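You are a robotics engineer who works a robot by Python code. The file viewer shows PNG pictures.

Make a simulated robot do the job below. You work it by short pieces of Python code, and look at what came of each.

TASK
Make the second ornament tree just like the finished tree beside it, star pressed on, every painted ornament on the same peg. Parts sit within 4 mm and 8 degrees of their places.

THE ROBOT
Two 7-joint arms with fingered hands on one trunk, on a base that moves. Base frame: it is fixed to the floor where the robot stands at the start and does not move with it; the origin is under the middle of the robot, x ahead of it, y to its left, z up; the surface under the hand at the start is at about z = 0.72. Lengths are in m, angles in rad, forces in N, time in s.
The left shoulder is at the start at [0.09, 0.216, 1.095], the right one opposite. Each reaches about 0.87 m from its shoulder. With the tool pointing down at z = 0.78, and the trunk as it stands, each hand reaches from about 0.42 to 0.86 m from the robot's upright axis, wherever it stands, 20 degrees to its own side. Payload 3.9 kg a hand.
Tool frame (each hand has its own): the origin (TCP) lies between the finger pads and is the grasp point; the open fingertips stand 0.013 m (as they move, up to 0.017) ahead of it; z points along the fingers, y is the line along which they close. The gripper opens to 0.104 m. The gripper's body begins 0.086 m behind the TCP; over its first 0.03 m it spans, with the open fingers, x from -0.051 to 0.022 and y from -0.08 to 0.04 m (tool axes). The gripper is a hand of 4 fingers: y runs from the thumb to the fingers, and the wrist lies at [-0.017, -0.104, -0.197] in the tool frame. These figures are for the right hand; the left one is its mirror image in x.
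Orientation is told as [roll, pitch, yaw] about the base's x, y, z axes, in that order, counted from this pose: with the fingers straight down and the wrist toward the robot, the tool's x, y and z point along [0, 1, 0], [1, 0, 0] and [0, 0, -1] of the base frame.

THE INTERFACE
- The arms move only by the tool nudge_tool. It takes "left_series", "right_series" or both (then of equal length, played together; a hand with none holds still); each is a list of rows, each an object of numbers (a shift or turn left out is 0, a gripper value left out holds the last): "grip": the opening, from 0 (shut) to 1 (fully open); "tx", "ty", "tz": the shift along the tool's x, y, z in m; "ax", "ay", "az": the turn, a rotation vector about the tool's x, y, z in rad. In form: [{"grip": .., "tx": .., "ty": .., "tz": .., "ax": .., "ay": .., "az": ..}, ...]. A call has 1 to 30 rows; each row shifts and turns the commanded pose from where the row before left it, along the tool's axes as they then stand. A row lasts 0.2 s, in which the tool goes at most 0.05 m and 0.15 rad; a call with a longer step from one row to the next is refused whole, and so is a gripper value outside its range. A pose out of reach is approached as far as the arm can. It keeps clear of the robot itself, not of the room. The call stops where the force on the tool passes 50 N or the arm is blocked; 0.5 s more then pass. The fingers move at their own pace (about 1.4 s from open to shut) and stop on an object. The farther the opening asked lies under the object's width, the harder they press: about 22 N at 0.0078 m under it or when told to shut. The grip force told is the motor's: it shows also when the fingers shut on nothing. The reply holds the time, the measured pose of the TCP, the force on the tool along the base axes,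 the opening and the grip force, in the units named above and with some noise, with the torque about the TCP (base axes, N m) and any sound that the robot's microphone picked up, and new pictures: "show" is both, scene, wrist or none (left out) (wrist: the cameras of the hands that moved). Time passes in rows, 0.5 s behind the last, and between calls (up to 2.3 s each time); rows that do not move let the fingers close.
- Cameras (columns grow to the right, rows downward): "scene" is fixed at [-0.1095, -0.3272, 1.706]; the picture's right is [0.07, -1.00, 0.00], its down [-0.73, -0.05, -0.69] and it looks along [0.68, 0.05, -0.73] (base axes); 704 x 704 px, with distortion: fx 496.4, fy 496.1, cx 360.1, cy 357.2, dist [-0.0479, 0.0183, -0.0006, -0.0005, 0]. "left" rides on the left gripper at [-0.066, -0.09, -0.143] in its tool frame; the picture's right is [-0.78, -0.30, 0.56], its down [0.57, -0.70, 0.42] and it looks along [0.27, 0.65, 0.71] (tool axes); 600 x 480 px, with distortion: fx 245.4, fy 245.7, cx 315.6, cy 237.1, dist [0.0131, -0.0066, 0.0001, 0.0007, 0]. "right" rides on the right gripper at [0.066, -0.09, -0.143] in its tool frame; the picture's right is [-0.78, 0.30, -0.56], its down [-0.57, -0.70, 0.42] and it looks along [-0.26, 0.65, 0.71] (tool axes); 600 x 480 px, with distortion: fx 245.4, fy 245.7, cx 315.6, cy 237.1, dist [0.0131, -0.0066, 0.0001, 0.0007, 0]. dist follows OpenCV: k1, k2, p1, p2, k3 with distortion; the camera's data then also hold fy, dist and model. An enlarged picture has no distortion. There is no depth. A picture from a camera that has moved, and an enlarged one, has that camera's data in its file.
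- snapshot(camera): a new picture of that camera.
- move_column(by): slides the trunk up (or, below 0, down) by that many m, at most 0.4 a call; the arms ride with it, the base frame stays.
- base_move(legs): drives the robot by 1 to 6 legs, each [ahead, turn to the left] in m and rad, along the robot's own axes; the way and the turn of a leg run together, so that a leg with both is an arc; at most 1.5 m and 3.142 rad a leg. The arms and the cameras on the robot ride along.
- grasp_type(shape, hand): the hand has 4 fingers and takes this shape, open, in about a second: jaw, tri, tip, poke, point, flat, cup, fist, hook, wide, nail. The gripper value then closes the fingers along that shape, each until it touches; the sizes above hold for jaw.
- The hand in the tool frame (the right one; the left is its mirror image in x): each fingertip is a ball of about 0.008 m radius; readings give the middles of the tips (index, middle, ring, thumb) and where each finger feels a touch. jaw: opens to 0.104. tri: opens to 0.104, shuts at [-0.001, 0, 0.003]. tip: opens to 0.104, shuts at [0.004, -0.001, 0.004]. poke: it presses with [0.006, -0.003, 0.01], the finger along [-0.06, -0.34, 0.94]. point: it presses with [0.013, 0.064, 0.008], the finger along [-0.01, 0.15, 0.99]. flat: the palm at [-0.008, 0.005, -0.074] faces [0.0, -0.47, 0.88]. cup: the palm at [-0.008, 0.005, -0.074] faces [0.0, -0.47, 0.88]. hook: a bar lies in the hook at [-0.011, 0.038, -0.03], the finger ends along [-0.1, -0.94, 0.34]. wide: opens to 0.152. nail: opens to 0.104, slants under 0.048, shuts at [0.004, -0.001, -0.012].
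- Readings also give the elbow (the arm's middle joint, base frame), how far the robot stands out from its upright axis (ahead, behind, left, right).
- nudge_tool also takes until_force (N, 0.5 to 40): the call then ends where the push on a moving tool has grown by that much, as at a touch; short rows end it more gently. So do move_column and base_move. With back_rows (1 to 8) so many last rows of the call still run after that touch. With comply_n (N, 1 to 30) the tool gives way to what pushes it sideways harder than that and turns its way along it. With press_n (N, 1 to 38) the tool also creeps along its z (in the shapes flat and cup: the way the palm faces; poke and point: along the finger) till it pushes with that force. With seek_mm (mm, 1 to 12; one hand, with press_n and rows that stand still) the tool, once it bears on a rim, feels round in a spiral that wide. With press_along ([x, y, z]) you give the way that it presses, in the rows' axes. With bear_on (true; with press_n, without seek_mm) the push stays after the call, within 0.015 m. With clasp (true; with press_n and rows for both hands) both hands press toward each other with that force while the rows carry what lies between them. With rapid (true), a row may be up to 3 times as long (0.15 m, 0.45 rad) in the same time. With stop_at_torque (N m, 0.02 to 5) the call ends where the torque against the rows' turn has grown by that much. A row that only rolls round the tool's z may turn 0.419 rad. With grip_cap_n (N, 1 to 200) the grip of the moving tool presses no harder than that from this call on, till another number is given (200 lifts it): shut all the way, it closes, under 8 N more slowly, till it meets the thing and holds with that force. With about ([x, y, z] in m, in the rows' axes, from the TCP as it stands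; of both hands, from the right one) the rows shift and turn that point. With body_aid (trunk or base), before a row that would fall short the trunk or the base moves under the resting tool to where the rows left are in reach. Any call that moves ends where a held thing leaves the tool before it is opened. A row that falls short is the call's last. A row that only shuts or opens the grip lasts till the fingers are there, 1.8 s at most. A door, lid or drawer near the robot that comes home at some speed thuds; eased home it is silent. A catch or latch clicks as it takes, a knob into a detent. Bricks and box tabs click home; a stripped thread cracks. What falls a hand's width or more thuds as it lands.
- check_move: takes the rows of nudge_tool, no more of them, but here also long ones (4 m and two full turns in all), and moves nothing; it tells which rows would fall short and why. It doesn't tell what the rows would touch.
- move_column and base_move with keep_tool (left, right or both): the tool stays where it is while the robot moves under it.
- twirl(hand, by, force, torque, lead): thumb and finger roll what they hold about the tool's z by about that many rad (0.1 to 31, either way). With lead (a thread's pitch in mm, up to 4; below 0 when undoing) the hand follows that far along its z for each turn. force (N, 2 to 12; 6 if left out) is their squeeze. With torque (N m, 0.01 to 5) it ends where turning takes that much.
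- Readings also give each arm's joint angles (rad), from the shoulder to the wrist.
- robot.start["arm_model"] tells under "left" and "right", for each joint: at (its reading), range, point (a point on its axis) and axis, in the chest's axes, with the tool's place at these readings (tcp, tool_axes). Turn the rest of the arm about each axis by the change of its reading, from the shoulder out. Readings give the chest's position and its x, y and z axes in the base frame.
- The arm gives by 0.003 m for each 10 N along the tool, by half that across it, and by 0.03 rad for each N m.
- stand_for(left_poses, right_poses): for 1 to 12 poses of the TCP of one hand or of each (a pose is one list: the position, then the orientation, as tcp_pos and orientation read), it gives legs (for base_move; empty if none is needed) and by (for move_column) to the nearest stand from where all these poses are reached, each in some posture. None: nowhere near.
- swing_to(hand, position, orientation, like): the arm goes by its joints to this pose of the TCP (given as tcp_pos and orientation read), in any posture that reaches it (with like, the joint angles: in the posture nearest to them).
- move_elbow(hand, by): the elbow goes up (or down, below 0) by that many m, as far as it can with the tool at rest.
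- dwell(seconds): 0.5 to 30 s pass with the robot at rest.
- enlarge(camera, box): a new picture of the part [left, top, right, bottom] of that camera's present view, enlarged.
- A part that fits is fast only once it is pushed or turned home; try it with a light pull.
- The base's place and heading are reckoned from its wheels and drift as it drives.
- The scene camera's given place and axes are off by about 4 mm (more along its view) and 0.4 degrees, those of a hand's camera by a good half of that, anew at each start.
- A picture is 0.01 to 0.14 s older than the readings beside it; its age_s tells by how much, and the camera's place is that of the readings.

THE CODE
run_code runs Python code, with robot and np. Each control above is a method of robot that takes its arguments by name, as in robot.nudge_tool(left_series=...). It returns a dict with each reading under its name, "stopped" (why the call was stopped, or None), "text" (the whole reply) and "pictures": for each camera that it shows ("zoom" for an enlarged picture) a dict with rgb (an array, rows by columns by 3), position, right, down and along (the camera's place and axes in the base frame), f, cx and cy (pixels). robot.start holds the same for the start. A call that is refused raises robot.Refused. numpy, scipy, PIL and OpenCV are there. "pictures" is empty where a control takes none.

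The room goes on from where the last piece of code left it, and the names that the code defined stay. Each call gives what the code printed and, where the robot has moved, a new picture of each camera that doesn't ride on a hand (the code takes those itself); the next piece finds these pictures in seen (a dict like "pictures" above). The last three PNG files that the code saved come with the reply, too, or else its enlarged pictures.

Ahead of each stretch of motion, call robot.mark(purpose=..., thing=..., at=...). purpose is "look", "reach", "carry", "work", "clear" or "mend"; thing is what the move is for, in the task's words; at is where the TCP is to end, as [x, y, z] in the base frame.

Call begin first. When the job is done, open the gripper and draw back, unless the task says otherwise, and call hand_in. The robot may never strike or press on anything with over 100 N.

Request:
begin()

```text
The code runs in /workdir/runs/start0.
clock: 0.0
left_tcp_pos: [0.5255, 0.0776, 1.2361]
left_orientation: [0.001, 0.0, 0.001]
left_wrist_force: [-0.9, -0.2, 0.3]
left_torque: [-0.02, -0.03, 0.01]
left_width: 0.1037
left_finger_force: 0.1
left_shape: jaw
left_fingertips: [[-0.0115, 0.0591, 0.0029], [0.0112, 0.0601, 0.0037], [0.0349, 0.0596, -0.0001], [0.0007, -0.06, 0.0009]]
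left_joint angles: [1.716, 0.89, -0.663, 1.784, 1.363, -2.011, 1.14]
left_elbow: [0.3348, 0.3362, 1.194]
right_tcp_pos: [0.4702, -0.393, 1.2685]
right_orientation: [0.0, -0.001, 0.0]
right_wrist_force: [0.1, 1.5, -0.3]
right_torque: [0.0, -0.01, -0.03]
right_width: 0.1034
right_finger_force: 0.1
right_shape: jaw
right_fingertips: [[0.0124, 0.059, 0.0022], [-0.0111, 0.0599, 0.0041], [-0.0346, 0.0595, -0.0006], [-0.0002, -0.0598, 0.0006]]
right_joint angles: [1.257, 1.506, -0.138, 1.703, 1.559, -2.011, 0.499]
right_elbow: [0.1995, -0.4758, 1.1591]
trunk travel left (down, up): [-0.525, 0.415]
robot x, y, heading: [0.0001, 0.0016, 0.002]
stands out: [0.603, 0.235, 0.413, 0.549]
chest position: [0.0, 0.0, 1.0727]
chest axes: [[1.0, 0.0, -0.0002], [0.0, 1.0, 0.0001], [0.0002, -0.0001, 1.0]]
at 0 s; pictures: scene
```

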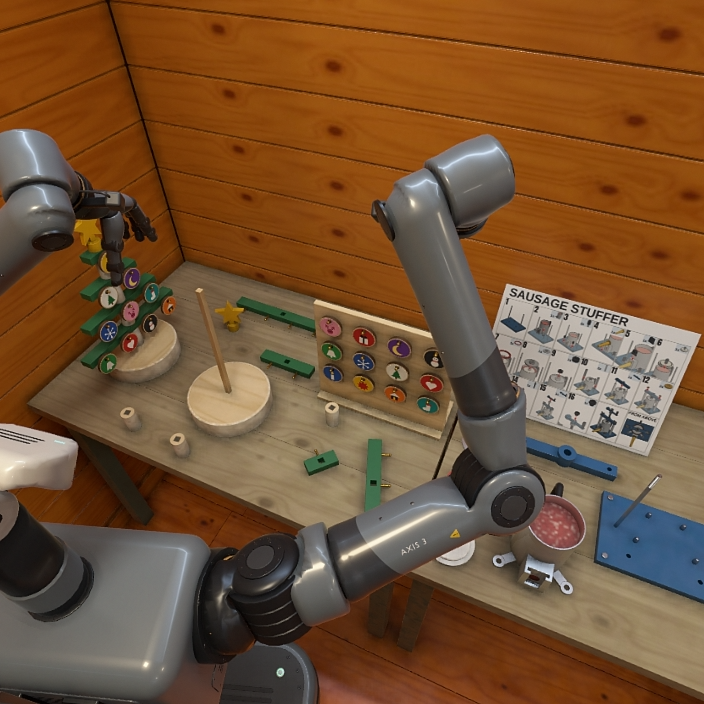

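```python
import json
from PIL import Image
print(robot.start.keys())
print(robot.start['arm_model'])
def save(p,name):
    Image.fromarray(p['rgb']).save(name)
r=robot.enlarge(camera='scene',box=[60,200,220,400]); z1=r['pictures']['zoom']; save(z1,'z1.png'); print({k:v for k,v in z1.items() if k!='rgb'}, z1['rgb'].shape)
r=robot.enlarge(camera='scene',box=[300,285,460,445]); z2=r['pictures']['zoom']; save(z2,'z2.png')
r=robot.enlarge(camera='scene',box=[100,270,420,540]); z3=r['pictures']['zoom']; save(z3,'z3.png')
print(r['text'])
```

```text
dict_keys(['stopped', 'text', 'clock', 'left_tcp_pos', 'left_orientation', 'left_wrist_force', 'left_torque', 'left_width', 'left_finger_force', 'left_shape', 'left_fingertips', 'left_joint angles', 'left_elbow', 'right_tcp_pos', 'right_orientation', 'right_wrist_force', 'right_torque', 'right_width', 'right_finger_force', 'right_shape', 'right_fingertips', 'right_joint angles', 'right_elbow', 'trunk travel left (down, up)', 'robot x, y, heading', 'stands out', 'chest position', 'chest axes', 'pictures', 'arm_model'])
{'left': {'at': [1.71548, 0.88994, -0.66323, 1.78338, 1.3631, -2.0101, 1.13883], 'range': [[-1.15192, 2.96706], [-0.40143, 2.56563], [-2.56563, 2.56563], [0.03491, 2.51327], [-2.86234, 2.86234], [-2.00713, 2.00713], [-3.00197, 3.00197]], 'point': [[0.0698, 0.1536, 0.0001], [0.0901, 0.2162, 0.0225], [0.1615, 0.2592, 0.0467], [0.3346, 0.3378, 0.1223], [0.365, 0.258, 0.1964], [0.4205, 0.0933, 0.3616], [0.4536, 0.0933, 0.3177]], 'axis': [[0.0001, -0.9554, -0.2954], [-0.1443, -0.2923, 0.9454], [-0.8222, -0.4961, -0.2789], [0.5227, -0.4643, -0.715], [-0.0466, 0.8219, -0.5678], [-0.7252, -0.4187, -0.5466], [-0.602, 0.0001, 0.7985]], 'slides': [False, False, False, False, False, False, False], 'tcp': [0.525, 0.0765, 0.1651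], 'tool_axes': [[0.0, 1.0, -0.0001], [1.0, 0.0, 0.0002], [0.0002, -0.0001, -1.0]]}, 'right': {'at': [1.25681, 1.50622, -0.13736, 1.70362, 1.55823, -2.0101, 0.49899], 'range': [[-1.15192, 2.96706], [-0.40143, 2.56563], [-2.56563, 2.56563], [0.03491, 2.51327], [-2.86234, 2.86234], [-2.00713, 2.00713], [-3.00197, 3.00197]], 'point': [[0.0698, -0.1534, 0.0001], [0.0893, -0.2188, 0.0137], [0.1188, -0.299, 0.0285], [0.2001, -0.4769, 0.0884], [0.2531, -0.4557, 0.186], [0.3644, -0.4094, 0.3933], [0.3975, -0.4094, 0.3494]], 'axis': [[-0.0001, -0.9553, 0.2956], [-0.3086, -0.2812, -0.9087], [0.3391, -0.9251, 0.1711], [-0.8381, -0.2145, 0.5016], [0.3786, 0.4333, 0.8179], [0.3822, -0.878, 0.2882], [0.6019, -0.0001, -0.7986]], 'slides': [False, False, False, False, False, False, False], 'tcp': [0.4689, -0.3926, 0.1968], 'tool_axes': [[0.0, 1.0, -0.0001], [1.0, 0.0, 0.0001], [0.0001, -0.0001, -1.0]]}}
{'position': array([-0.1095, -0.3272,  1.706 ]), 'right': array([ 0.0669, -0.9978,  0.    ]), 'down': array([-0.7266, -0.0488, -0.6853]), 'along': array([ 0.6838,  0.0459, -0.7283]), 'f': 1716.2, 'cx': 1122.9, 'cy': 553.0, 'age_s': 0.121} (704, 704, 3)
2.17 times; it has an f, cx and cy of its own
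at 0 s; pictures: z1.png, z2.png, z3.png
```

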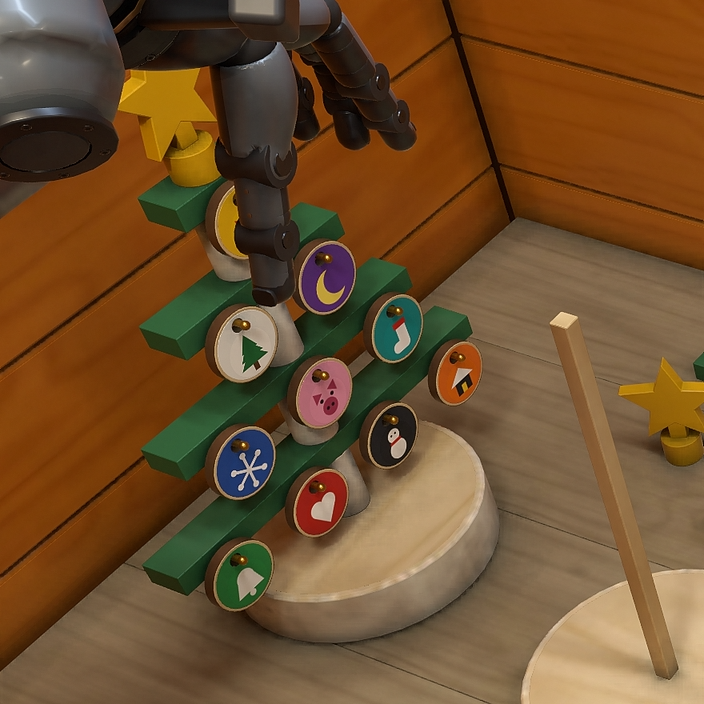

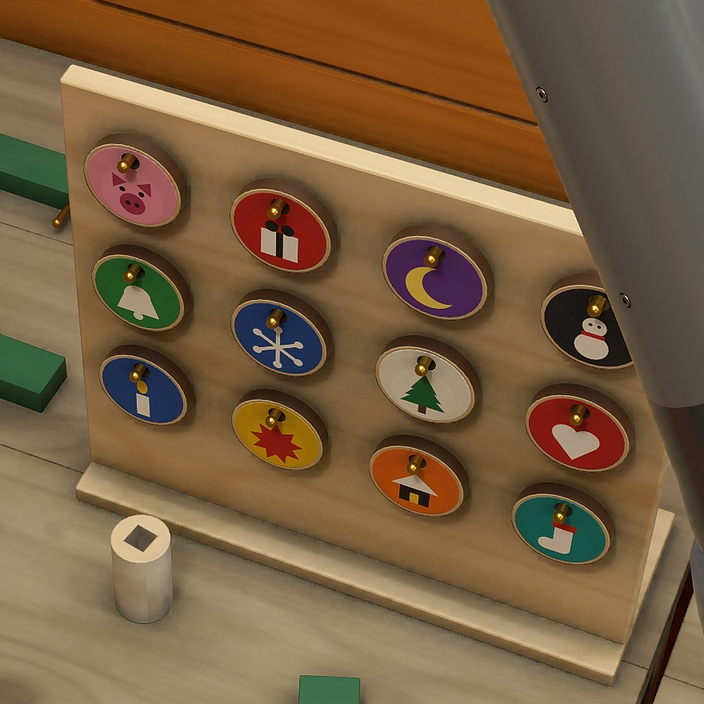

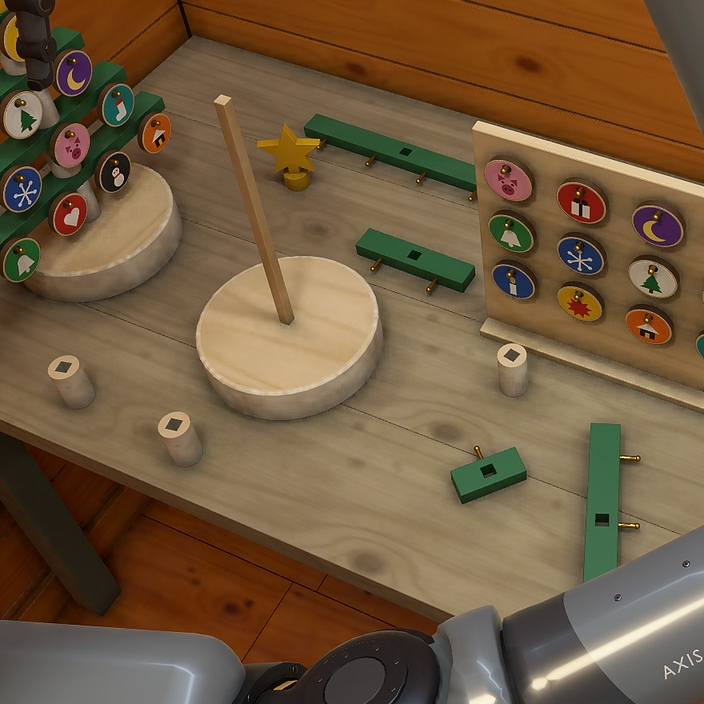

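```python
def cam(p): return {k:(np.round(v,4).tolist() if isinstance(v,np.ndarray) else v) for k,v in p.items() if k!='rgb'}
S0=robot.snapshot(camera='scene')['pictures']['scene']; print(cam(S0))
L0=robot.snapshot(camera='left')['pictures']['left']; save(L0,'l0.png'); print(cam(L0))
R0=robot.snapshot(camera='right')['pictures']['right']; save(R0,'r0.png'); print(cam(R0))
```

```text
{'position': [-0.1095, -0.3272, 1.706], 'right': [0.0669, -0.9978, 0.0], 'down': [-0.7266, -0.0488, -0.6853], 'along': [0.6838, 0.0459, -0.7283], 'f': 496.4, 'cx': 360.1, 'cy': 357.2, 'fy': 496.1, 'dist': [-0.0479, 0.0183, -0.0006, -0.0005, 0.0], 'model': 'radial', 'age_s': 0.121}
{'position': [0.4344, 0.0115, 1.3801], 'right': [-0.2959, -0.7744, -0.5592], 'down': [-0.7015, 0.5735, -0.423], 'along': [0.6483, 0.2671, -0.713], 'f': 245.4, 'cx': 315.6, 'cy': 237.1, 'fy': 245.7, 'dist': [0.0131, -0.0066, 0.0001, 0.0007, 0.0], 'model': 'radial', 'age_s': 0.048}
{'position': [0.3788, -0.3262, 1.4117], 'right': [0.2982, -0.7743, 0.5583], 'down': [-0.7013, -0.5745, -0.4221], 'along': [0.6475, -0.2656, -0.7143], 'f': 245.4, 'cx': 315.6, 'cy': 237.1, 'fy': 245.7, 'dist': [0.0131, -0.0066, 0.0001, 0.0007, 0.0], 'model': 'radial', 'age_s': 0.044}
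at 0 s; pictures: l0.png, r0.png
```

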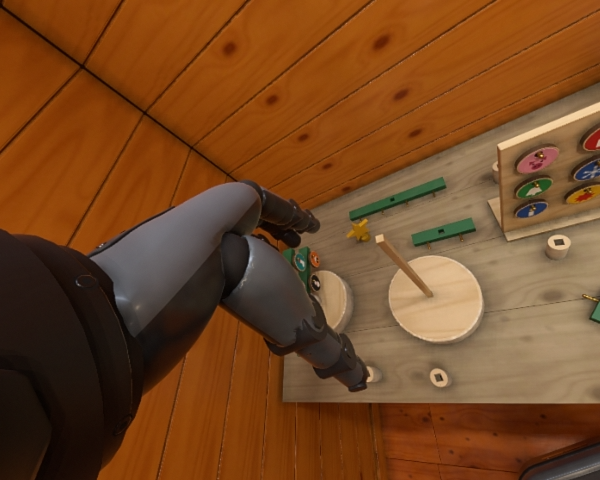

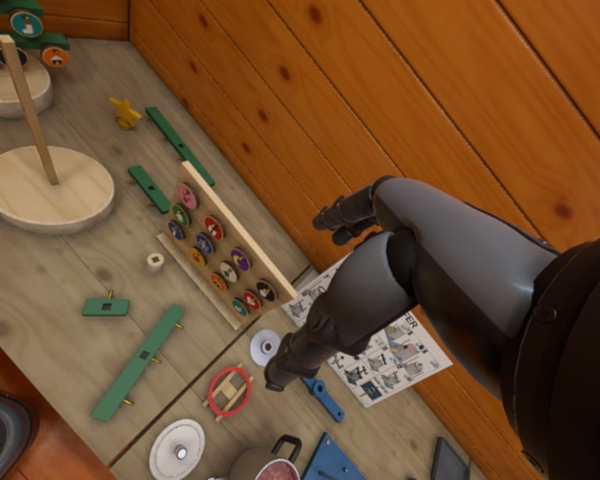

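```python
def zoom(c,box,name):
    r=robot.enlarge(camera=c,box=box); z=r['pictures']['zoom']; save(z,name); print(name,cam(z),z['rgb'].shape); return z
za=zoom('left',[330,120,600,340],'za.png')
zb=zoom('right',[60,80,320,430],'zb.png')
zc=zoom('left',[260,220,500,410],'zc.png')
```

```text
za.png {'position': [0.4344, 0.0115, 1.3801], 'right': [-0.2959, -0.7744, -0.5592], 'down': [-0.7015, 0.5735, -0.423], 'along': [0.6483, 0.2671, -0.713], 'f': 535.9, 'cx': -24.1, 'cy': 254.6, 'age_s': 0.048} (479, 600, 3)
zb.png {'position': [0.3788, -0.3262, 1.4117], 'right': [0.2982, -0.7743, 0.5583], 'down': [-0.7013, -0.5745, -0.4221], 'along': [0.6475, -0.2656, -0.7143], 'f': 336.9, 'cx': 442.2, 'cy': 214.7, 'age_s': 0.044} (479, 600, 3)
zc.png {'position': [0.4344, 0.0115, 1.3801], 'right': [-0.2959, -0.7744, -0.5592], 'down': [-0.7015, 0.5735, -0.423], 'along': [0.6483, 0.2671, -0.713], 'f': 616.8, 'cx': 139.7, 'cy': 44.8, 'age_s': 0.048} (479, 600, 3)
at 0 s; pictures: za.png, zb.png, zc.png
```

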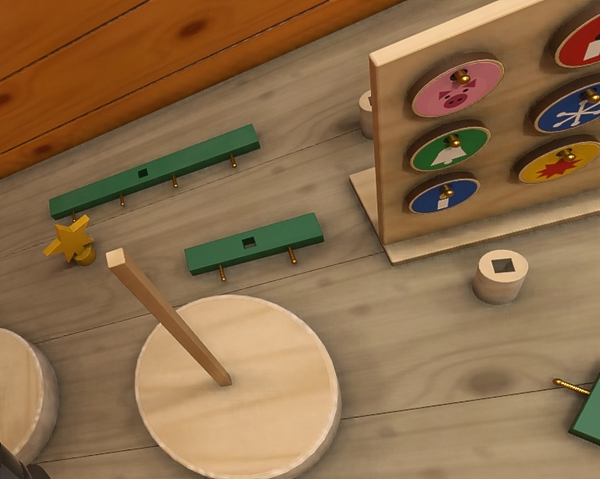

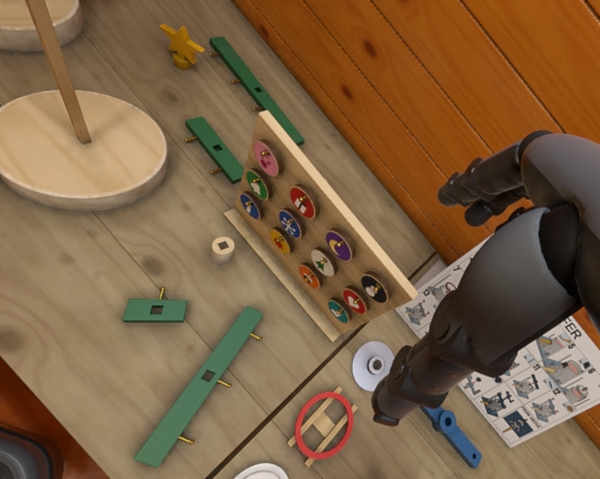

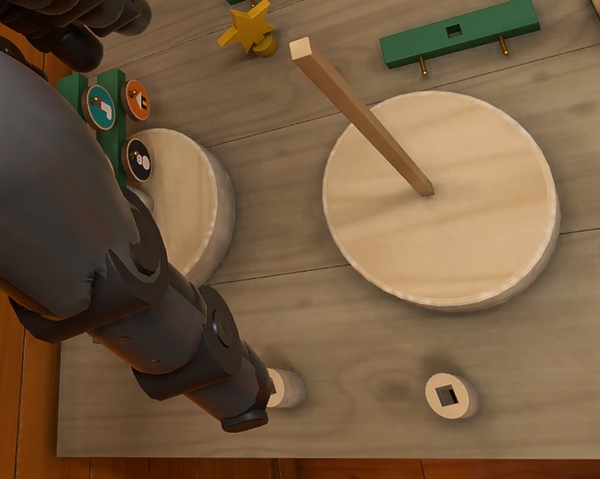

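```python
import cv2
from scipy.spatial.transform import Rotation as Rot
from scipy.optimize import least_squares
np.set_printoptions(precision=4,suppress=True,linewidth=160)
def camR(p):
    M=np.array([p['right'],p['down'],p['along']]).T
    U,_,Vt=np.linalg.svd(M); return U@Vt
def Kd(p):
    K=np.array([[p['f'],0,p['cx']],[0,p.get('fy',p['f']),p['cy']],[0,0,1.]]); d=np.array(p.get('dist',[0,0,0,0,0]),float); return K,d
def ray(p,u,v):
    K,d=Kd(p); n=cv2.undistortPoints(np.array([[[u,v]]],float),K,d)[0,0]
    r=camR(p)@np.array([n[0],n[1],1]); return np.array(p['position'],float),r/np.linalg.norm(r)
def proj(p,X):
    K,d=Kd(p); X=np.atleast_2d(np.array(X,float)); Xc=(X-p['position'])@camR(p)
    uv,_=cv2.projectPoints(Xc,np.zeros(3),np.zeros(3),K,d); return uv[:,0,:]
def hit(p,u,v,z):
    o,r=ray(p,u,v); return o+r*(z-o[2])/r[2]
def hitp(p,u,v,P0,n):
    o,r=ray(p,u,v); return o+r*np.dot(np.array(P0)-o,n)/np.dot(r,n)
def tri(*obs):
    A=np.zeros((3,3));b=np.zeros(3);R=[]
    for p,u,v in obs:
        o,r=ray(p,u,v);M=np.eye(3)-np.outer(r,r);A+=M;b+=M@o;R.append((o,M))
    X=np.linalg.solve(A,b); return X,np.array([np.linalg.norm(M@(X-o)) for o,M in R])
print('post top',tri((z3,222,100),(za,116,258),(zc,300,48)))
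print('post top',tri((z1,565,320),(za,116,258)))
print('spacer board',tri((z3,512,354),(za,503,266),(zb,223,245)))
print('bar2 hole',tri((z3,414,255),(za,249,242),(zb,212,149)))
print('bar4 hole',tri((z3,405,152),(za,143,173),(zb,258,90)))
print('bar1 hole',tri((z3,488,470),(zb,157,310)))
print('bar3 hole',tri((z3,602,519),(zb,208,375)))
print('spacer front',tri((z3,175,425),(zc,447,395)))
print('post base',tri((z3,287,320),(zc,427,190),(zb,86,139)))
s1=zoom('scene',[105,380,205,480],'s1.png')
s2=zoom('scene',[170,275,290,445],'s2.png')
s3=zoom('scene',[290,400,410,520],'s3.png')
```

```text
post top (array([0.6201, 0.0344, 1.0974]), array([0.0011, 0.0005, 0.0008]))
post top (array([0.6204, 0.0341, 1.0967]), array([0.0003, 0.0003]))
spacer board (array([ 0.5986, -0.217 ,  0.7766]), array([0.0036, 0.0018, 0.0039]))
bar2 hole (array([ 0.7614, -0.078 ,  0.7478]), array([0.0025, 0.0018, 0.0027]))
bar4 hole (array([ 0.9526, -0.0354,  0.7416]), array([0.005 , 0.0033, 0.0049]))
bar1 hole (array([ 0.4825, -0.2026,  0.7261]), array([0.0042, 0.0042]))
bar3 hole (array([ 0.4348, -0.3233,  0.7259]), array([0.0033, 0.0033]))
spacer front (array([0.4823, 0.1155, 0.7819]), array([0.004, 0.004]))
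post base (array([0.6333, 0.0376, 0.7718]), array([0.0059, 0.004 , 0.0054]))
s1.png {'position': [-0.1095, -0.3272, 1.706], 'right': [0.0669, -0.9978, 0.0], 'down': [-0.7266, -0.0488, -0.6853], 'along': [0.6838, 0.0459, -0.7283], 'f': 3398.3, 'cx': 1770.1, 'cy': -153.5, 'age_s': 0.121} (704, 704, 3)
s2.png {'position': [-0.1095, -0.3272, 1.706], 'right': [0.0669, -0.9978, 0.0], 'down': [-0.7266, -0.0488, -0.6853], 'along': [0.6838, 0.0459, -0.7283], 'f': 2039.0, 'cx': 889.4, 'cy': 339.8, 'age_s': 0.121} (704, 704, 3)
s3.png {'position': [-0.1095, -0.3272, 1.706], 'right': [0.0669, -0.9978, 0.0], 'down': [-0.7266, -0.0488, -0.6853], 'along': [0.6838, 0.0459, -0.7283], 'f': 2887.3, 'cx': 410.8, 'cy': -249.5, 'age_s': 0.121} (704, 704, 3)
at 0 s; pictures: s1.png, s2.png, s3.png
```

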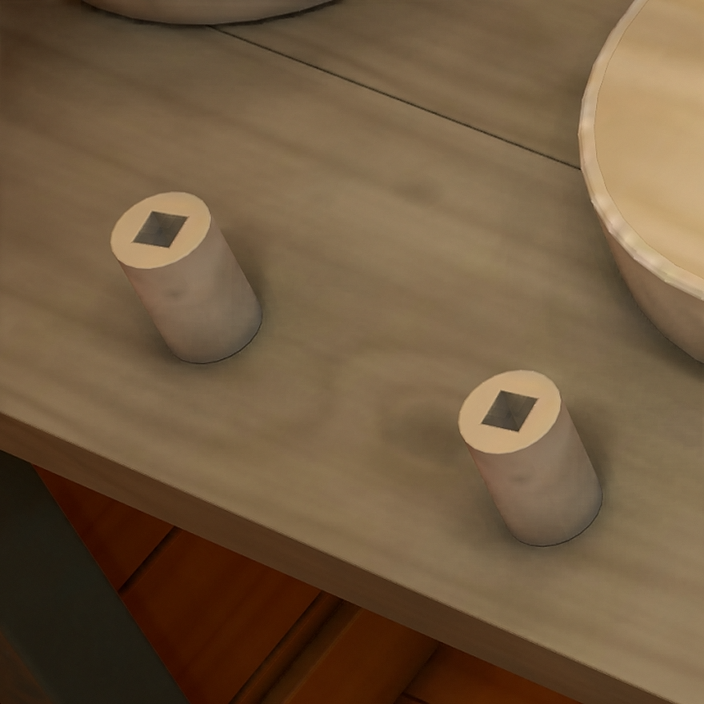

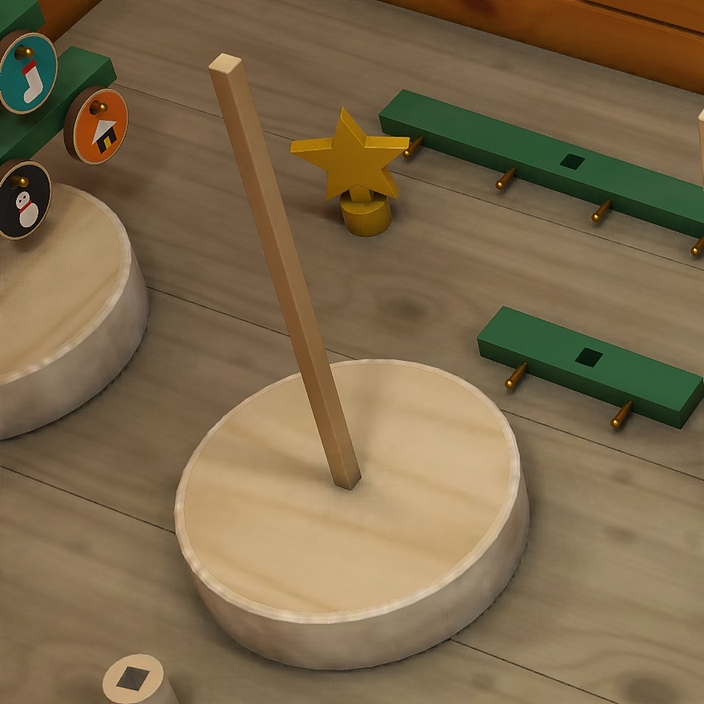

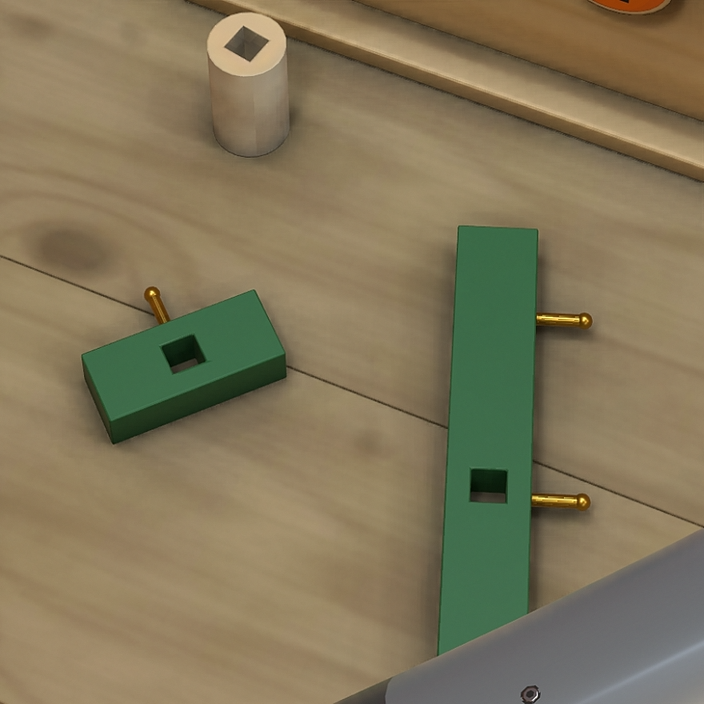

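```python
s4=zoom('scene',[72,270,192,390],'s4.png')
s5=zoom('scene',[65,205,175,315],'s5.png')
s6=zoom('scene',[170,265,270,365],'s6.png')
```

```text
s4.png {'position': [-0.1095, -0.3272, 1.706], 'right': [0.0669, -0.9978, 0.0], 'down': [-0.7266, -0.0488, -0.6853], 'along': [0.6838, 0.0459, -0.7283], 'f': 2831.5, 'cx': 1667.5, 'cy': 508.9, 'age_s': 0.121} (704, 704, 3)
s5.png {'position': [-0.1095, -0.3272, 1.706], 'right': [0.0669, -0.9978, 0.0], 'down': [-0.7266, -0.0488, -0.6853], 'along': [0.6838, 0.0459, -0.7283], 'f': 3066.1, 'cx': 1854.0, 'cy': 961.1, 'age_s': 0.121} (704, 704, 3)
s6.png {'position': [-0.1095, -0.3272, 1.706], 'right': [0.0669, -0.9978, 0.0], 'down': [-0.7266, -0.0488, -0.6853], 'along': [0.6838, 0.0459, -0.7283], 'f': 3452.6, 'cx': 1331.6, 'cy': 647.4, 'age_s': 0.121} (704, 704, 3)
at 0 s; pictures: s4.png, s5.png, s6.png
```

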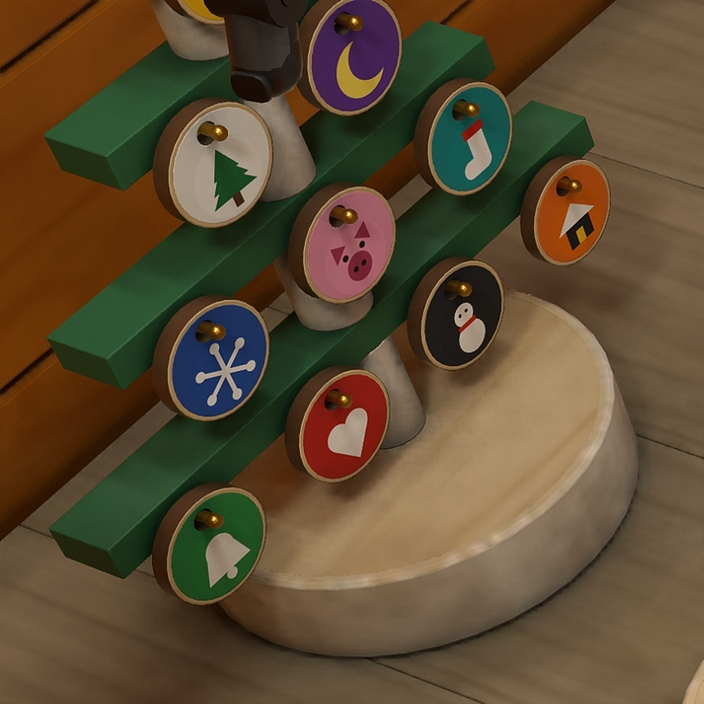

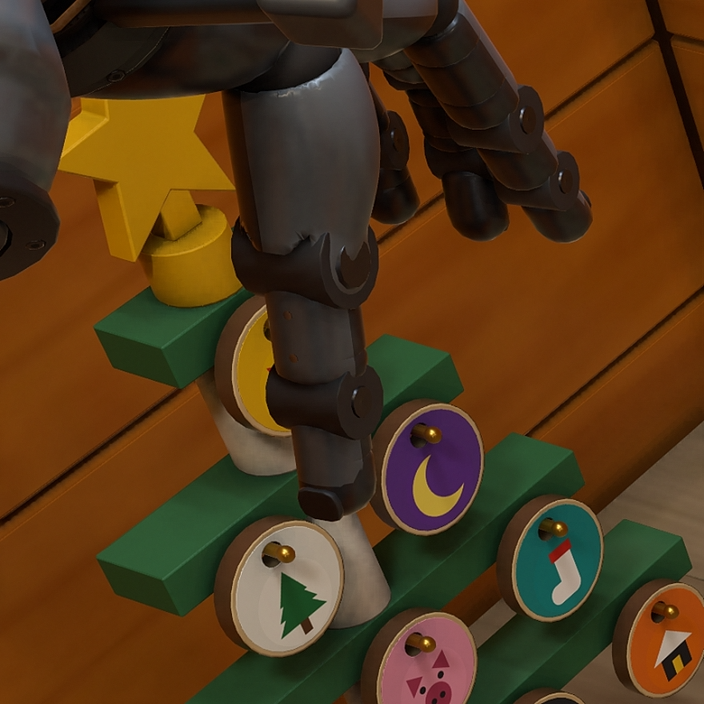

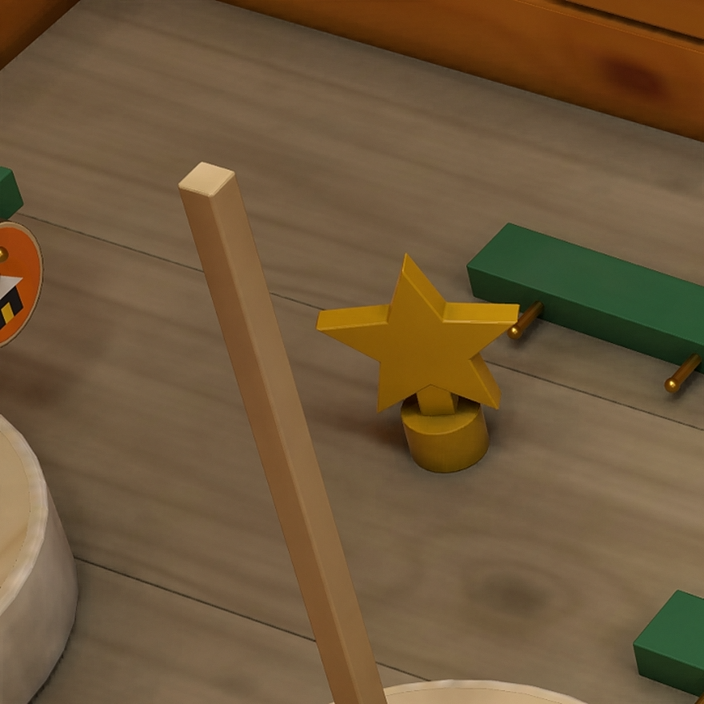

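```python
l1=zoom('left',[335,175,460,275],'l1.png')
r1=zoom('right',[0,0,150,120],'r1.png')
r2=zoom('right',[70,270,220,430],'r2.png')
```

```text
l1.png {'position': [0.4344, 0.0115, 1.3801], 'right': [-0.2959, -0.7744, -0.5592], 'down': [-0.7015, 0.5735, -0.423], 'along': [0.6483, 0.2671, -0.713], 'f': 1176.8, 'cx': -91.1, 'cy': 297.0, 'age_s': 0.048} (479, 600, 3)
r1.png {'position': [0.3788, -0.3262, 1.4117], 'right': [0.2982, -0.7743, 0.5583], 'down': [-0.7013, -0.5745, -0.4221], 'along': [0.6475, -0.2656, -0.7143], 'f': 945.7, 'cx': 1235.2, 'cy': 926.6, 'age_s': 0.044} (479, 600, 3)
r2.png {'position': [0.3788, -0.3262, 1.4117], 'right': [0.2982, -0.7743, 0.5583], 'down': [-0.7013, -0.5745, -0.4221], 'along': [0.6475, -0.2656, -0.7143], 'f': 736.7, 'cx': 810.9, 'cy': -98.1, 'age_s': 0.044} (479, 600, 3)
at 0 s; pictures: l1.png, r1.png, r2.png
```

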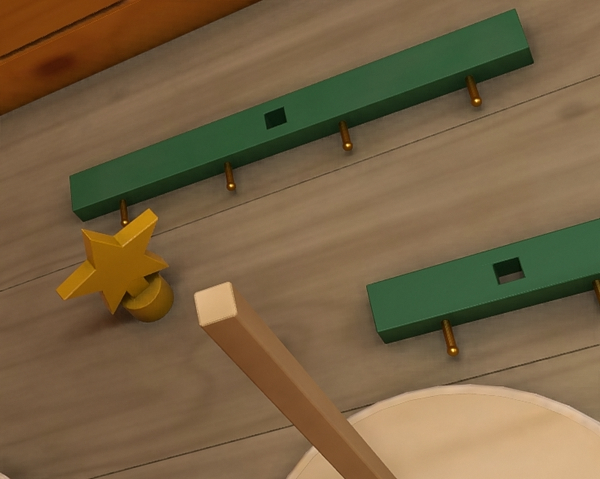

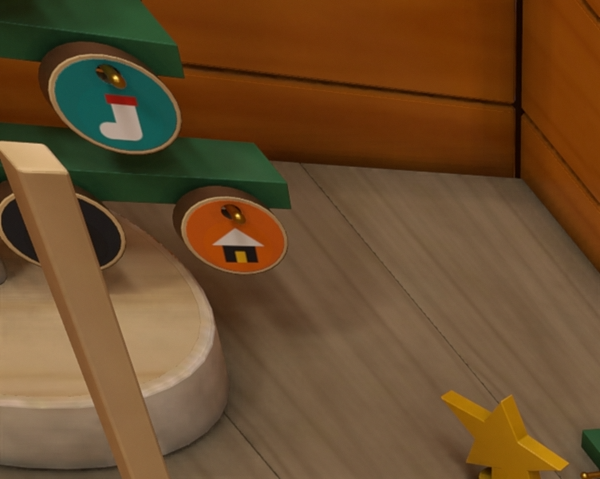

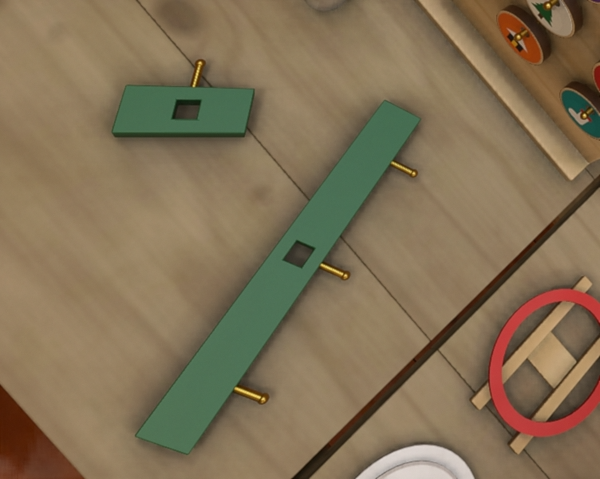

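```python
l2=zoom('left',[480,115,600,265],'l2.png')
r3=zoom('right',[140,155,305,335],'r3.png')
r4=zoom('right',[100,90,230,220],'r4.png')
```

```text
l2.png {'position': [0.4344, 0.0115, 1.3801], 'right': [-0.2959, -0.7744, -0.5592], 'down': [-0.7015, 0.5735, -0.423], 'along': [0.6483, 0.2671, -0.713], 'f': 788.9, 'cx': -416.5, 'cy': 389.7, 'age_s': 0.048} (479, 600, 3)
r3.png {'position': [0.3788, -0.3262, 1.4117], 'right': [0.2982, -0.7743, 0.5583], 'down': [-0.7013, -0.5745, -0.4221], 'along': [0.6475, -0.2656, -0.7143], 'f': 654.4, 'cx': 547.4, 'cy': 218.4, 'age_s': 0.044} (479, 600, 3)
r4.png {'position': [0.3788, -0.3262, 1.4117], 'right': [0.2982, -0.7743, 0.5583], 'down': [-0.7013, -0.5745, -0.4221], 'along': [0.6475, -0.2656, -0.7143], 'f': 908.5, 'cx': 855.4, 'cy': 541.7, 'age_s': 0.044} (479, 600, 3)
at 0 s; pictures: l2.png, r3.png, r4.png
```

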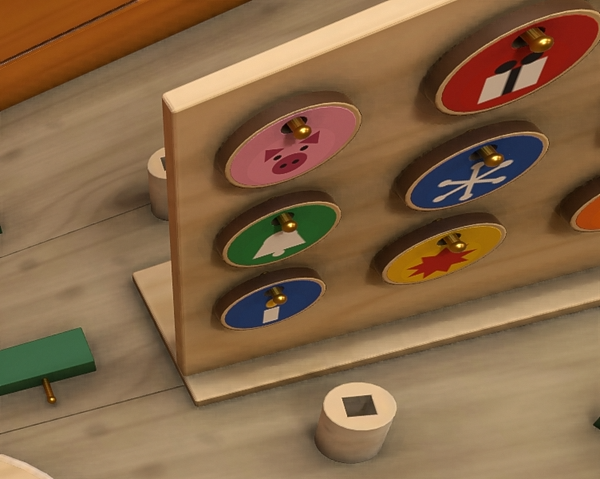

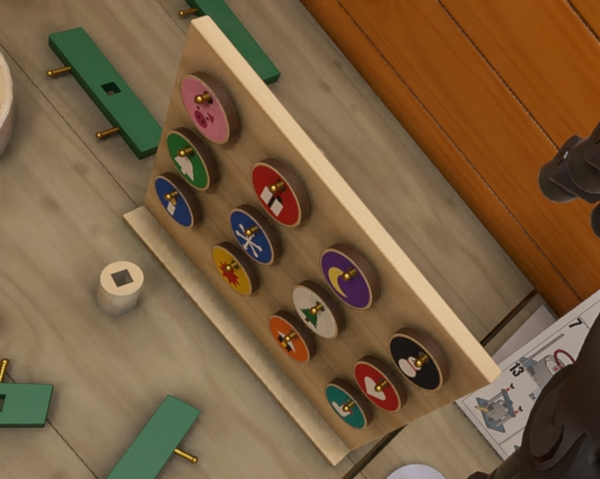

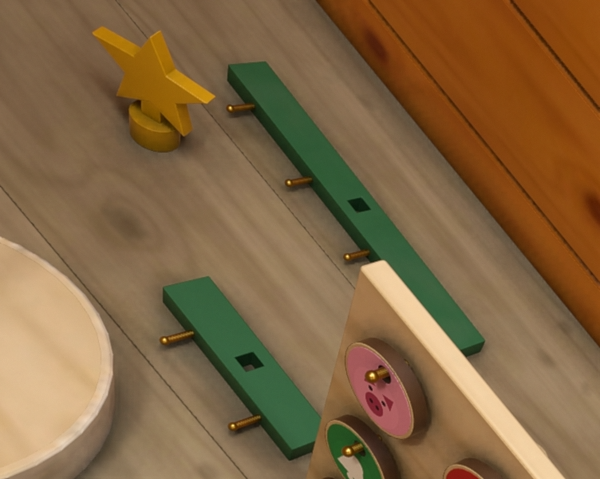

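```python
OBS=[]  # (name, cam id, pic, u, v)
def ob(name,*a):
    for cid,p,u,v in a: OBS.append((name,cid,p,u,v))
S,L,Rr='S','L','R'
ob('post',(S,s6,207,179.5),(L,l1,215.5,303.5),(Rr,r1,33,158))
ob('b4h',(S,s2,572.5,162),(L,l1,275.5,118),(Rr,r4,359,205))
ob('b2h',(S,s2,589.5,357.5),(L,l1,509,271),(Rr,r4,248.5,362))
ob('b1h',(S,s3,184,354.5),(Rr,r2,186,110))
ob('b3h',(S,s3,489,485),(Rr,r2,299,254))
ob('spC',(S,s3,247,44),(L,l2,360,405.5),(Rr,r3,122,277))
ob('spB',(S,s1,510,411),(L,zc,447,395))
ob('b4fl',(S,s6,467.5,266),(L,l1,72,207),(Rr,r4,228,64))
ob('b4bl',(S,s6,510,223),(L,l1,70,175),(Rr,r4,266,61.5))
ob('b4br',(L,l1,515,9),(Rr,r4,485,341))
ob('b2fl',(S,s2,477,337),(L,l1,377,331),(Rr,r4,163,287))
ob('b2bl',(S,s2,504,306.5),(L,l1,366,286),(Rr,r4,210,276))
for n,a,b in zip('abcd',[(82,354),(255,290),(285,354),(110,420)],[(125,85),(255,88),(246,132),(112,132)]): ob('b1'+n,(S,s3,*a),(Rr,r2,*b))
ob('b3a',(S,s3,458,226),(Rr,r2,385,100)); ob('b3b',(S,s3,538,229),(Rr,r2,421,119))
ob('b1p',(S,s3,152.5,294),(Rr,r2,200.5,64)); ob('b3p0',(S,s3,586,321),(Rr,r2,413.5,173)); ob('b3p1',(S,s3,583,502),(Rr,r2,345.5,275))
ob('b4p1',(S,s2,500,185),(L,l1,231.5,187),(Rr,r4,289.5,183)); ob('b4p2',(S,s2,596.5,218),(L,l1,348.5,146),(Rr,r4,348,258))
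ob('b2p0',(S,s2,510,385),(L,l1,453,351),(Rr,r4,165,341)); ob('b2p1',(S,s2,616,424),(L,l2,52,399),(Rr,r4,233.5,427))
names=['pig','gift','moon','snowman','bell','flake','tree','heart','candle','burst','house','sock']
zs=[(124,166),(274,212),(431,260),(595,309),(131,276),(273,322),(423,369),(578,418),(137,377),(272,420),(414,467),(561,517)]
rs=[(200,100),(273,190),(344,278),(416,364),(182,154),(247,234),(312,313),(378,390),(167,201),(227,272),(286,342),(345,410)]
for n,a,b in zip(names,zs,rs): ob('p_'+n,(S,z2,*a),(Rr,r3,*b))
for n,a in dict(pig=(303,131),gift=(543,43),bell=(289,225),flake=(495,160),candle=(279,298),burst=(459,244)).items(): ob('p_'+n,(L,l2,*a))
ob('t_house',(S,s4,575,185),(Rr,r1,239,217)); ob('t_sock',(S,s4,472,110),(Rr,r1,117,80))
ob('t_b4fr',(S,s4,586,120),(Rr,r1,288,183))
COR={c:np.zeros(6) for c in 'SLR'}
def corr(p,c):
    c=COR[c] if isinstance(c,str) else c
    R0_=camR(p); R=R0_@Rot.from_rotvec(c[:3]).as_matrix(); q=dict(p); q['position']=np.array(p['position'])+R0_@c[3:]
    q['right'],q['down'],q['along']=R.T; return q
def normpt(p,u,v):
    K,d=Kd(p); return cv2.undistortPoints(np.array([[[u,v]]],float),K,d)[0,0]
def BA(extra=None,verbose=True):
    pn=sorted(set(o[0] for o in OBS)); idx={n:i for i,n in enumerate(pn)}
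    X0=np.array([tri(*[(o[2],o[3],o[4]) for o in OBS if o[0]==n])[0] for n in pn])
    pre=[(idx[n],'SLR'.index(c),camR(p),np.array(p['position']),normpt(p,u,v),p['f']) for n,c,p,u,v in OBS]
    sig=np.array([[.005]*3+[.003,.003,.005],[.003]*3+[.002,.002,.003],[.003]*3+[.002,.002,.003]])
    def res(x):
        C=x[:18].reshape(3,6); X=x[18:].reshape(-1,3); Rc=[Rot.from_rotvec(c[:3]).as_matrix() for c in C]; out=[]
        for i,c,R,o,n,f in pre:
            Y=Rc[c].T@(R.T@(X[i]-o)-C[c,3:]); out+=list((Y[:2]/Y[2]-n)*min(f,2000)/1.0)
        out+=list((C/sig).ravel())
        if extra: out+=list(extra({n:X[idx[n]] for n in pn}))
        return np.array(out)
    s=least_squares(res,np.r_[np.zeros(18),X0.ravel()],loss='soft_l1',x_scale=0.003)
    for i,c in enumerate('SLR'): COR[c]=s.x[6*i:6*i+6]
    P={n:s.x[18:].reshape(-1,3)[idx[n]] for n in pn}
    rr=s.fun[:2*len(OBS)].reshape(-1,2)
    if verbose:
        print('rms',np.sqrt((rr**2).mean()),COR)
        for o,e in zip(OBS,rr):
            if np.linalg.norm(e)>2: print(' big',o[0],o[1],e)
    return P
def ex0(P):
    t=[P[n][2] for n in ['b4h','b2h','b1h','b3h','b4fl','b4bl','b4br','b2fl','b2bl','b1a','b1b','b1c','b1d','b3a','b3b']]
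    e=list((np.array(t)-np.mean(t))/0.0005); e.append((P['spC'][2]-P['spB'][2])/0.0005)
    for r in range(3):
        t=np.array([P['p_'+n][2] for n in names[4*r:4*r+4]]); e+=list((t-t.mean())/0.0005)
    return e
P=BA(ex0)
for n in P: print(n,P[n])
```

```text
rms 0.6417590281025809 {'S': array([-0.0009,  0.0044, -0.0041,  0.002 ,  0.0031,  0.0034]), 'L': array([ 0.0011, -0.0009,  0.0027, -0.0009,  0.    , -0.0021]), 'R': array([-0.0067, -0.002 , -0.0024, -0.0001, -0.0006,  0.0008])}
 big b4fl L [0.3119 3.1017]
 big p_candle R [ 0.7476 -3.0945]
 big p_burst R [ 1.0311 -3.2603]
 big p_candle L [2.6309 0.3944]
b1a [ 0.475  -0.1684  0.7275]
b1b [ 0.5095 -0.2322  0.7273]
b1c [ 0.4816 -0.2471  0.7273]
b1d [ 0.4475 -0.1835  0.7274]
b1h [ 0.4778 -0.2079  0.7275]
b1p [ 0.5091 -0.1914  0.7194]
b2bl [ 0.8161 -0.016   0.7273]
b2fl [ 0.7864 -0.0045  0.7275]
b2h [ 0.7733 -0.0806  0.7276]
b2p0 [ 0.7552 -0.031   0.7177]
b2p1 [ 0.7269 -0.105   0.7182]
b3a [ 0.5447 -0.3106  0.7274]
b3b [ 0.5453 -0.3425  0.7274]
b3h [ 0.4302 -0.3284  0.7275]
b3p0 [ 0.5101 -0.3628  0.7176]
b3p1 [ 0.4311 -0.3639  0.7179]
b4bl [1.0315 0.1011 0.7275]
b4br [ 0.9203 -0.1865  0.7275]
b4fl [1.0025 0.1129 0.7275]
b4h [ 0.9611 -0.0369  0.7275]
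b4p1 [0.9425 0.0128 0.7185]
b4p2 [ 0.9141 -0.0613  0.7184]
p_bell [ 0.6537 -0.215   0.9133]
p_burst [ 0.6269 -0.2894  0.8382]
p_candle [ 0.6527 -0.2152  0.8378]
p_flake [ 0.6265 -0.2889  0.9134]
p_gift [ 0.6267 -0.289   0.9893]
p_heart [ 0.5744 -0.4381  0.9135]
p_house [ 0.5997 -0.3637  0.8382]
p_moon [ 0.5999 -0.3628  0.9893]
p_pig [ 0.6534 -0.2151  0.9893]
p_snowman [ 0.5744 -0.437   0.9893]
p_sock [ 0.5738 -0.4378  0.8381]
p_tree [ 0.6002 -0.3636  0.9135]
post [0.6345 0.0362 1.0775]
spB [0.4852 0.1159 0.7676]
spC [ 0.599  -0.221   0.7676]
t_b4fr [0.9232 0.2564 0.8338]
t_house [0.8828 0.25   0.8265]
t_sock [0.8452 0.2631 0.9013]
at 0 s; pictures: none, as the robot has not moved
```

```python
def sq(p,c,pts,z):
    q=corr(p,c); X=np.array([hit(q,u,v,z) for u,v in pts]); d=np.roll(X,-1,0)-X
    a=np.arctan2(d[:,1],d[:,0]); m=np.angle(np.exp(4j*a).sum())/4
    return X.mean(0),np.round(np.degrees(m),1),np.linalg.norm(d,axis=1)
zp=P['post'][2]
print('post',sq(l1,L,[(194.5,292),(231.5,282),(237.5,314),(200,325.5)],zp))
print('post',sq(s6,S,[(179,185),(202,162),(235.5,173),(212,197)],zp))
zs_=P['spB'][2]
print('spA',sq(s1,S,[(152,211),(189,217),(169,248),(132,242)],zs_))
print('spB',sq(s1,S,[(501,390),(538,398),(519,432),(481,424)],zs_))
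print('spC',sq(s3,S,[(243,26),(270,41),(251,62),(224,47)],zs_))
print('spC',sq(l2,L,[(342,397),(371,394),(378,414),(348,417)],zs_))
zb_=P['b1h'][2]
print('b3h',sq(s3,S,[(471,467),(507,468),(507,503),(470,502)],zb_))
print('b1h',sq(s3,S,[(162,346),(194,334),(206,361),(173,374)],zb_))
print('b3',sq(r2,Rr,[(385,100),(421,119),(189,453),(135,436)],zb_))
print('b4',sq(l1,L,[(72,207),(70,175),(515,9),(529,46)],zb_))
print('b2',sq(za,L,[(185,249),(316,212),(323,235),(189,270)],zb_))
print('b1',sq(s3,S,[(82,354),(255,290),(285,354),(110,420)],zb_))
zt=P['t_b4fr'][2]
print('model b4',sq(s4,S,[(49,531),(529,101),(586,120),(112,552)],zt))
print('model b3',sq(s4,S,[(47,339),(427,22),(486,39),(111,358)],zt+0.076))
print('model b2',sq(s5,S,[(96,556),(385,335),(452,353),(167,578)],zt+0.152))
q=corr(S0,S)
for uv in [(28,402),(185,262),(410,577),(462,385)]: print(uv,hit(q,*uv,0.708))
q=corr(L0,L)
for uv in [(283,402),(600,404),(494,166)]: print(uv,hit(q,*uv,0.708))
print('spD',hit(corr(l2,L),176,162,zs_))
print('star',tri((corr(s6,S),407,256),(corr(r4,Rr),157,32),(corr(l1,L),83,231)))
print('board top',tri((corr(z2,S),62,82),(corr(l2,L),175,112),(corr(r3,Rr),191,20)))
print('board top r',hit(corr(r3,Rr),492,383,1.03))
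print('board foot',tri((corr(z2,S),76,489),(corr(l2,L),196,400),(corr(r3,Rr),123,215)))
print('board foot r',tri((corr(z2,S),615,673),(corr(r3,Rr),336,464)))
print('floor', [hit(corr(S0,S),*uv,0) for uv in [(143,522),(377,636),(408,648)]], hit(corr(S0,S),318,690,0.2), hit(corr(S0,S),280,643,0.2))
```

```text
post (array([0.6344, 0.036 , 1.0775]), np.float64(-20.8), array([0.0117, 0.0112, 0.0117, 0.0118]))
post (array([0.6341, 0.0361, 1.0775]), np.float64(-20.0), array([0.0111, 0.0116, 0.0115, 0.0117]))
spA (array([0.5485, 0.2573, 0.7676]), np.float64(-6.9), array([0.0136, 0.0133, 0.0135, 0.0133]))
spB (array([0.4852, 0.1159, 0.7676]), np.float64(-9.2), array([0.0132, 0.0134, 0.0134, 0.0135]))
spC (array([ 0.5988, -0.2209,  0.7676]), np.float64(-30.3), array([0.0136, 0.0129, 0.0135, 0.013 ]))
spC (array([ 0.5989, -0.2209,  0.7676]), np.float64(-30.0), array([0.0131, 0.0135, 0.0134, 0.0136]))
b3h (array([ 0.4304, -0.3281,  0.7275]), np.float64(2.2), array([0.0135, 0.0145, 0.0138, 0.0145]))
b1h (array([ 0.4783, -0.2077,  0.7275]), np.float64(27.5), array([0.0133, 0.0131, 0.0137, 0.0133]))
b3 (array([ 0.4303, -0.3288,  0.7275]), np.float64(1.2), array([0.0315, 0.2292, 0.0317, 0.2301]))
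b4 (array([ 0.9622, -0.0373,  0.7275]), np.float64(-21.3), array([0.0289, 0.3085, 0.0307, 0.3095]))
b2 (array([ 0.7733, -0.0813,  0.7275]), np.float64(-22.5), array([0.1521, 0.0316, 0.1513, 0.0313]))
b1 (array([ 0.4782, -0.2077,  0.7275]), np.float64(27.7), array([0.0719, 0.0315, 0.0717, 0.0314]))
model b4 (array([0.7833, 0.3231, 0.8338]), np.float64(-19.1), array([0.309 , 0.0344, 0.3069, 0.0326]))
model b3 (array([0.7826, 0.3223, 0.9098]), np.float64(-18.4), array([0.2291, 0.0328, 0.2279, 0.0318]))
model b2 (array([0.7822, 0.3217, 0.9858]), np.float64(-18.8), array([0.1495, 0.0322, 0.1498, 0.0327]))
(28, 402) [0.6029 0.5642 0.708 ]
(185, 262) [1.218  0.3442 0.708 ]
(410, 577) [ 0.241  -0.4095  0.708 ]
(462, 385) [ 0.7418 -0.5456  0.708 ]
(283, 402) [0.5954 0.5645 0.708 ]
(600, 404) [ 0.3649 -0.0843  0.708 ]
(494, 166) [ 0.864  -0.2972  0.708 ]
spD [ 0.8149 -0.2796  0.7676]
star (array([0.9103, 0.1005, 0.811 ]), array([0.0007, 0.0007, 0.0005]))
board top (array([ 0.686 , -0.1814,  1.013 ]), array([0.0011, 0.0003, 0.0013]))
board top r [ 0.5723 -0.4781  1.03  ]
board foot (array([ 0.6681, -0.1746,  0.7204]), array([0.0006, 0.0004, 0.0005]))
board foot r (array([ 0.5637, -0.4793,  0.7191]), array([0.0001, 0.0001]))
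floor [array([0.6139, 0.4941, 0.    ]), array([ 0.3028, -0.3648,  0.    ]), array([ 0.2753, -0.4611,  0.    ])] [ 0.1165 -0.2148  0.2   ] [ 0.2184 -0.0984  0.2   ]
at 0 s; pictures: none, as the robot has not moved
```

```python
AM=robot.start['arm_model']
def rv(a,t):
    a=np.asarray(a); K=np.array([[0,-a[2],a[1]],[a[2],0,-a[0]],[-a[1],a[0],0]]); return np.eye(3)+np.sin(t)*K+(1-np.cos(t))*K@K
def orth(M):
    U_,_,Vt=np.linalg.svd(M); return U_@Vt
MOD={h:dict(q0=np.array(AM[h]['at']),lim=np.array(AM[h]['range']),P=np.array(AM[h]['point']),A=np.array(AM[h]['axis'])/np.linalg.norm(AM[h]['axis'],axis=1)[:,None],tcp=np.array(AM[h]['tcp']),R=orth(np.array(AM[h]['tool_axes']).T)) for h in ('left','right')}
def fk(h,q):
    m=MOD[h]; R=np.eye(3); t=np.zeros(3); Ps=[];As=[]
    for i in range(7):
        p=R@m['P'][i]+t; a=R@m['A'][i]; Ps.append(p);As.append(a)
        Ri=rv(a,q[i]-m['q0'][i]); R=Ri@R; t=Ri@(t-p)+p
    return R@m['tcp']+t,R@m['R'],np.array(Ps),np.array(As)
R00=np.array([[0,1,0],[1,0,0],[0,0,-1.]]).T
def ori2R(o): return Rot.from_euler('xyz',o).as_matrix()@R00
def R2ori(R): return Rot.from_matrix(R@R00.T).as_euler('xyz')
def caps(h,q):
    p,R,Ps,As=fk(h,q); s=1 if h=='right' else -1
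    fe=Ps[4]+As[4]*np.dot(Ps[5]-Ps[4],As[4]); ue=Ps[2]+As[2]*np.dot(Ps[3]-Ps[2],As[2])
    d=(Ps[5]-fe)/np.linalg.norm(Ps[5]-fe)
    T=lambda x,y,z:p+R@np.array([s*x,y,z])
    return [(Ps[1],ue,0.055,'upper'),(Ps[3]-As[3]*0.03,Ps[3]+As[3]*0.03,0.058,'elbow'),(Ps[3],Ps[4],0.05,'fore0'),(Ps[4],fe,0.042,'fore'),(fe,Ps[5],0.047,'wrist'),(Ps[5],T(-0.017,-0.05,-0.125),0.042,'flange'),
            (T(0.066,-0.09,-0.15),T(0.02,-0.08,-0.16),0.022,'cam'),(T(-0.012,-0.04,-0.11),T(-0.012,0.01,-0.09),0.036,'palm')]
im=S0['rgb'].copy(); q_=corr(S0,S); ch=np.array(robot.start['chest position'])
for h in ('left','right'):
    for a,b,r,n in caps(h,np.array(robot.start[h+'_joint angles'])):
        for t in np.linspace(0,1,3):
            c=a+(b-a)*t+ch; uv=proj(q_,c)[0]; d=np.dot(c-q_['position'],q_['along'])
            cv2.circle(im,tuple(int(x) for x in uv),int(r*496/d),(0,255,255),1)
Image.fromarray(im).save('ov.png')
print(hit(q_,205,540,1.13),hit(q_,100,527,1.13),hit(q_,185,690,1.13))
print([hit(q_,*uv,0.15) for uv in [(318,690),(300,655),(270,642),(245,643)]])
```

```text
[ 0.1176 -0.1341  1.13  ] [ 0.1231 -0.0029  1.13  ] [-0.0332 -0.1557  1.13  ]
[array([ 0.124, -0.211,  0.15 ]), array([ 0.2035, -0.1511,  0.15  ]), array([ 0.2298, -0.0622,  0.15  ]), array([0.2219, 0.0074, 0.15  ])]
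at 0 s; pictures: ov.png
```

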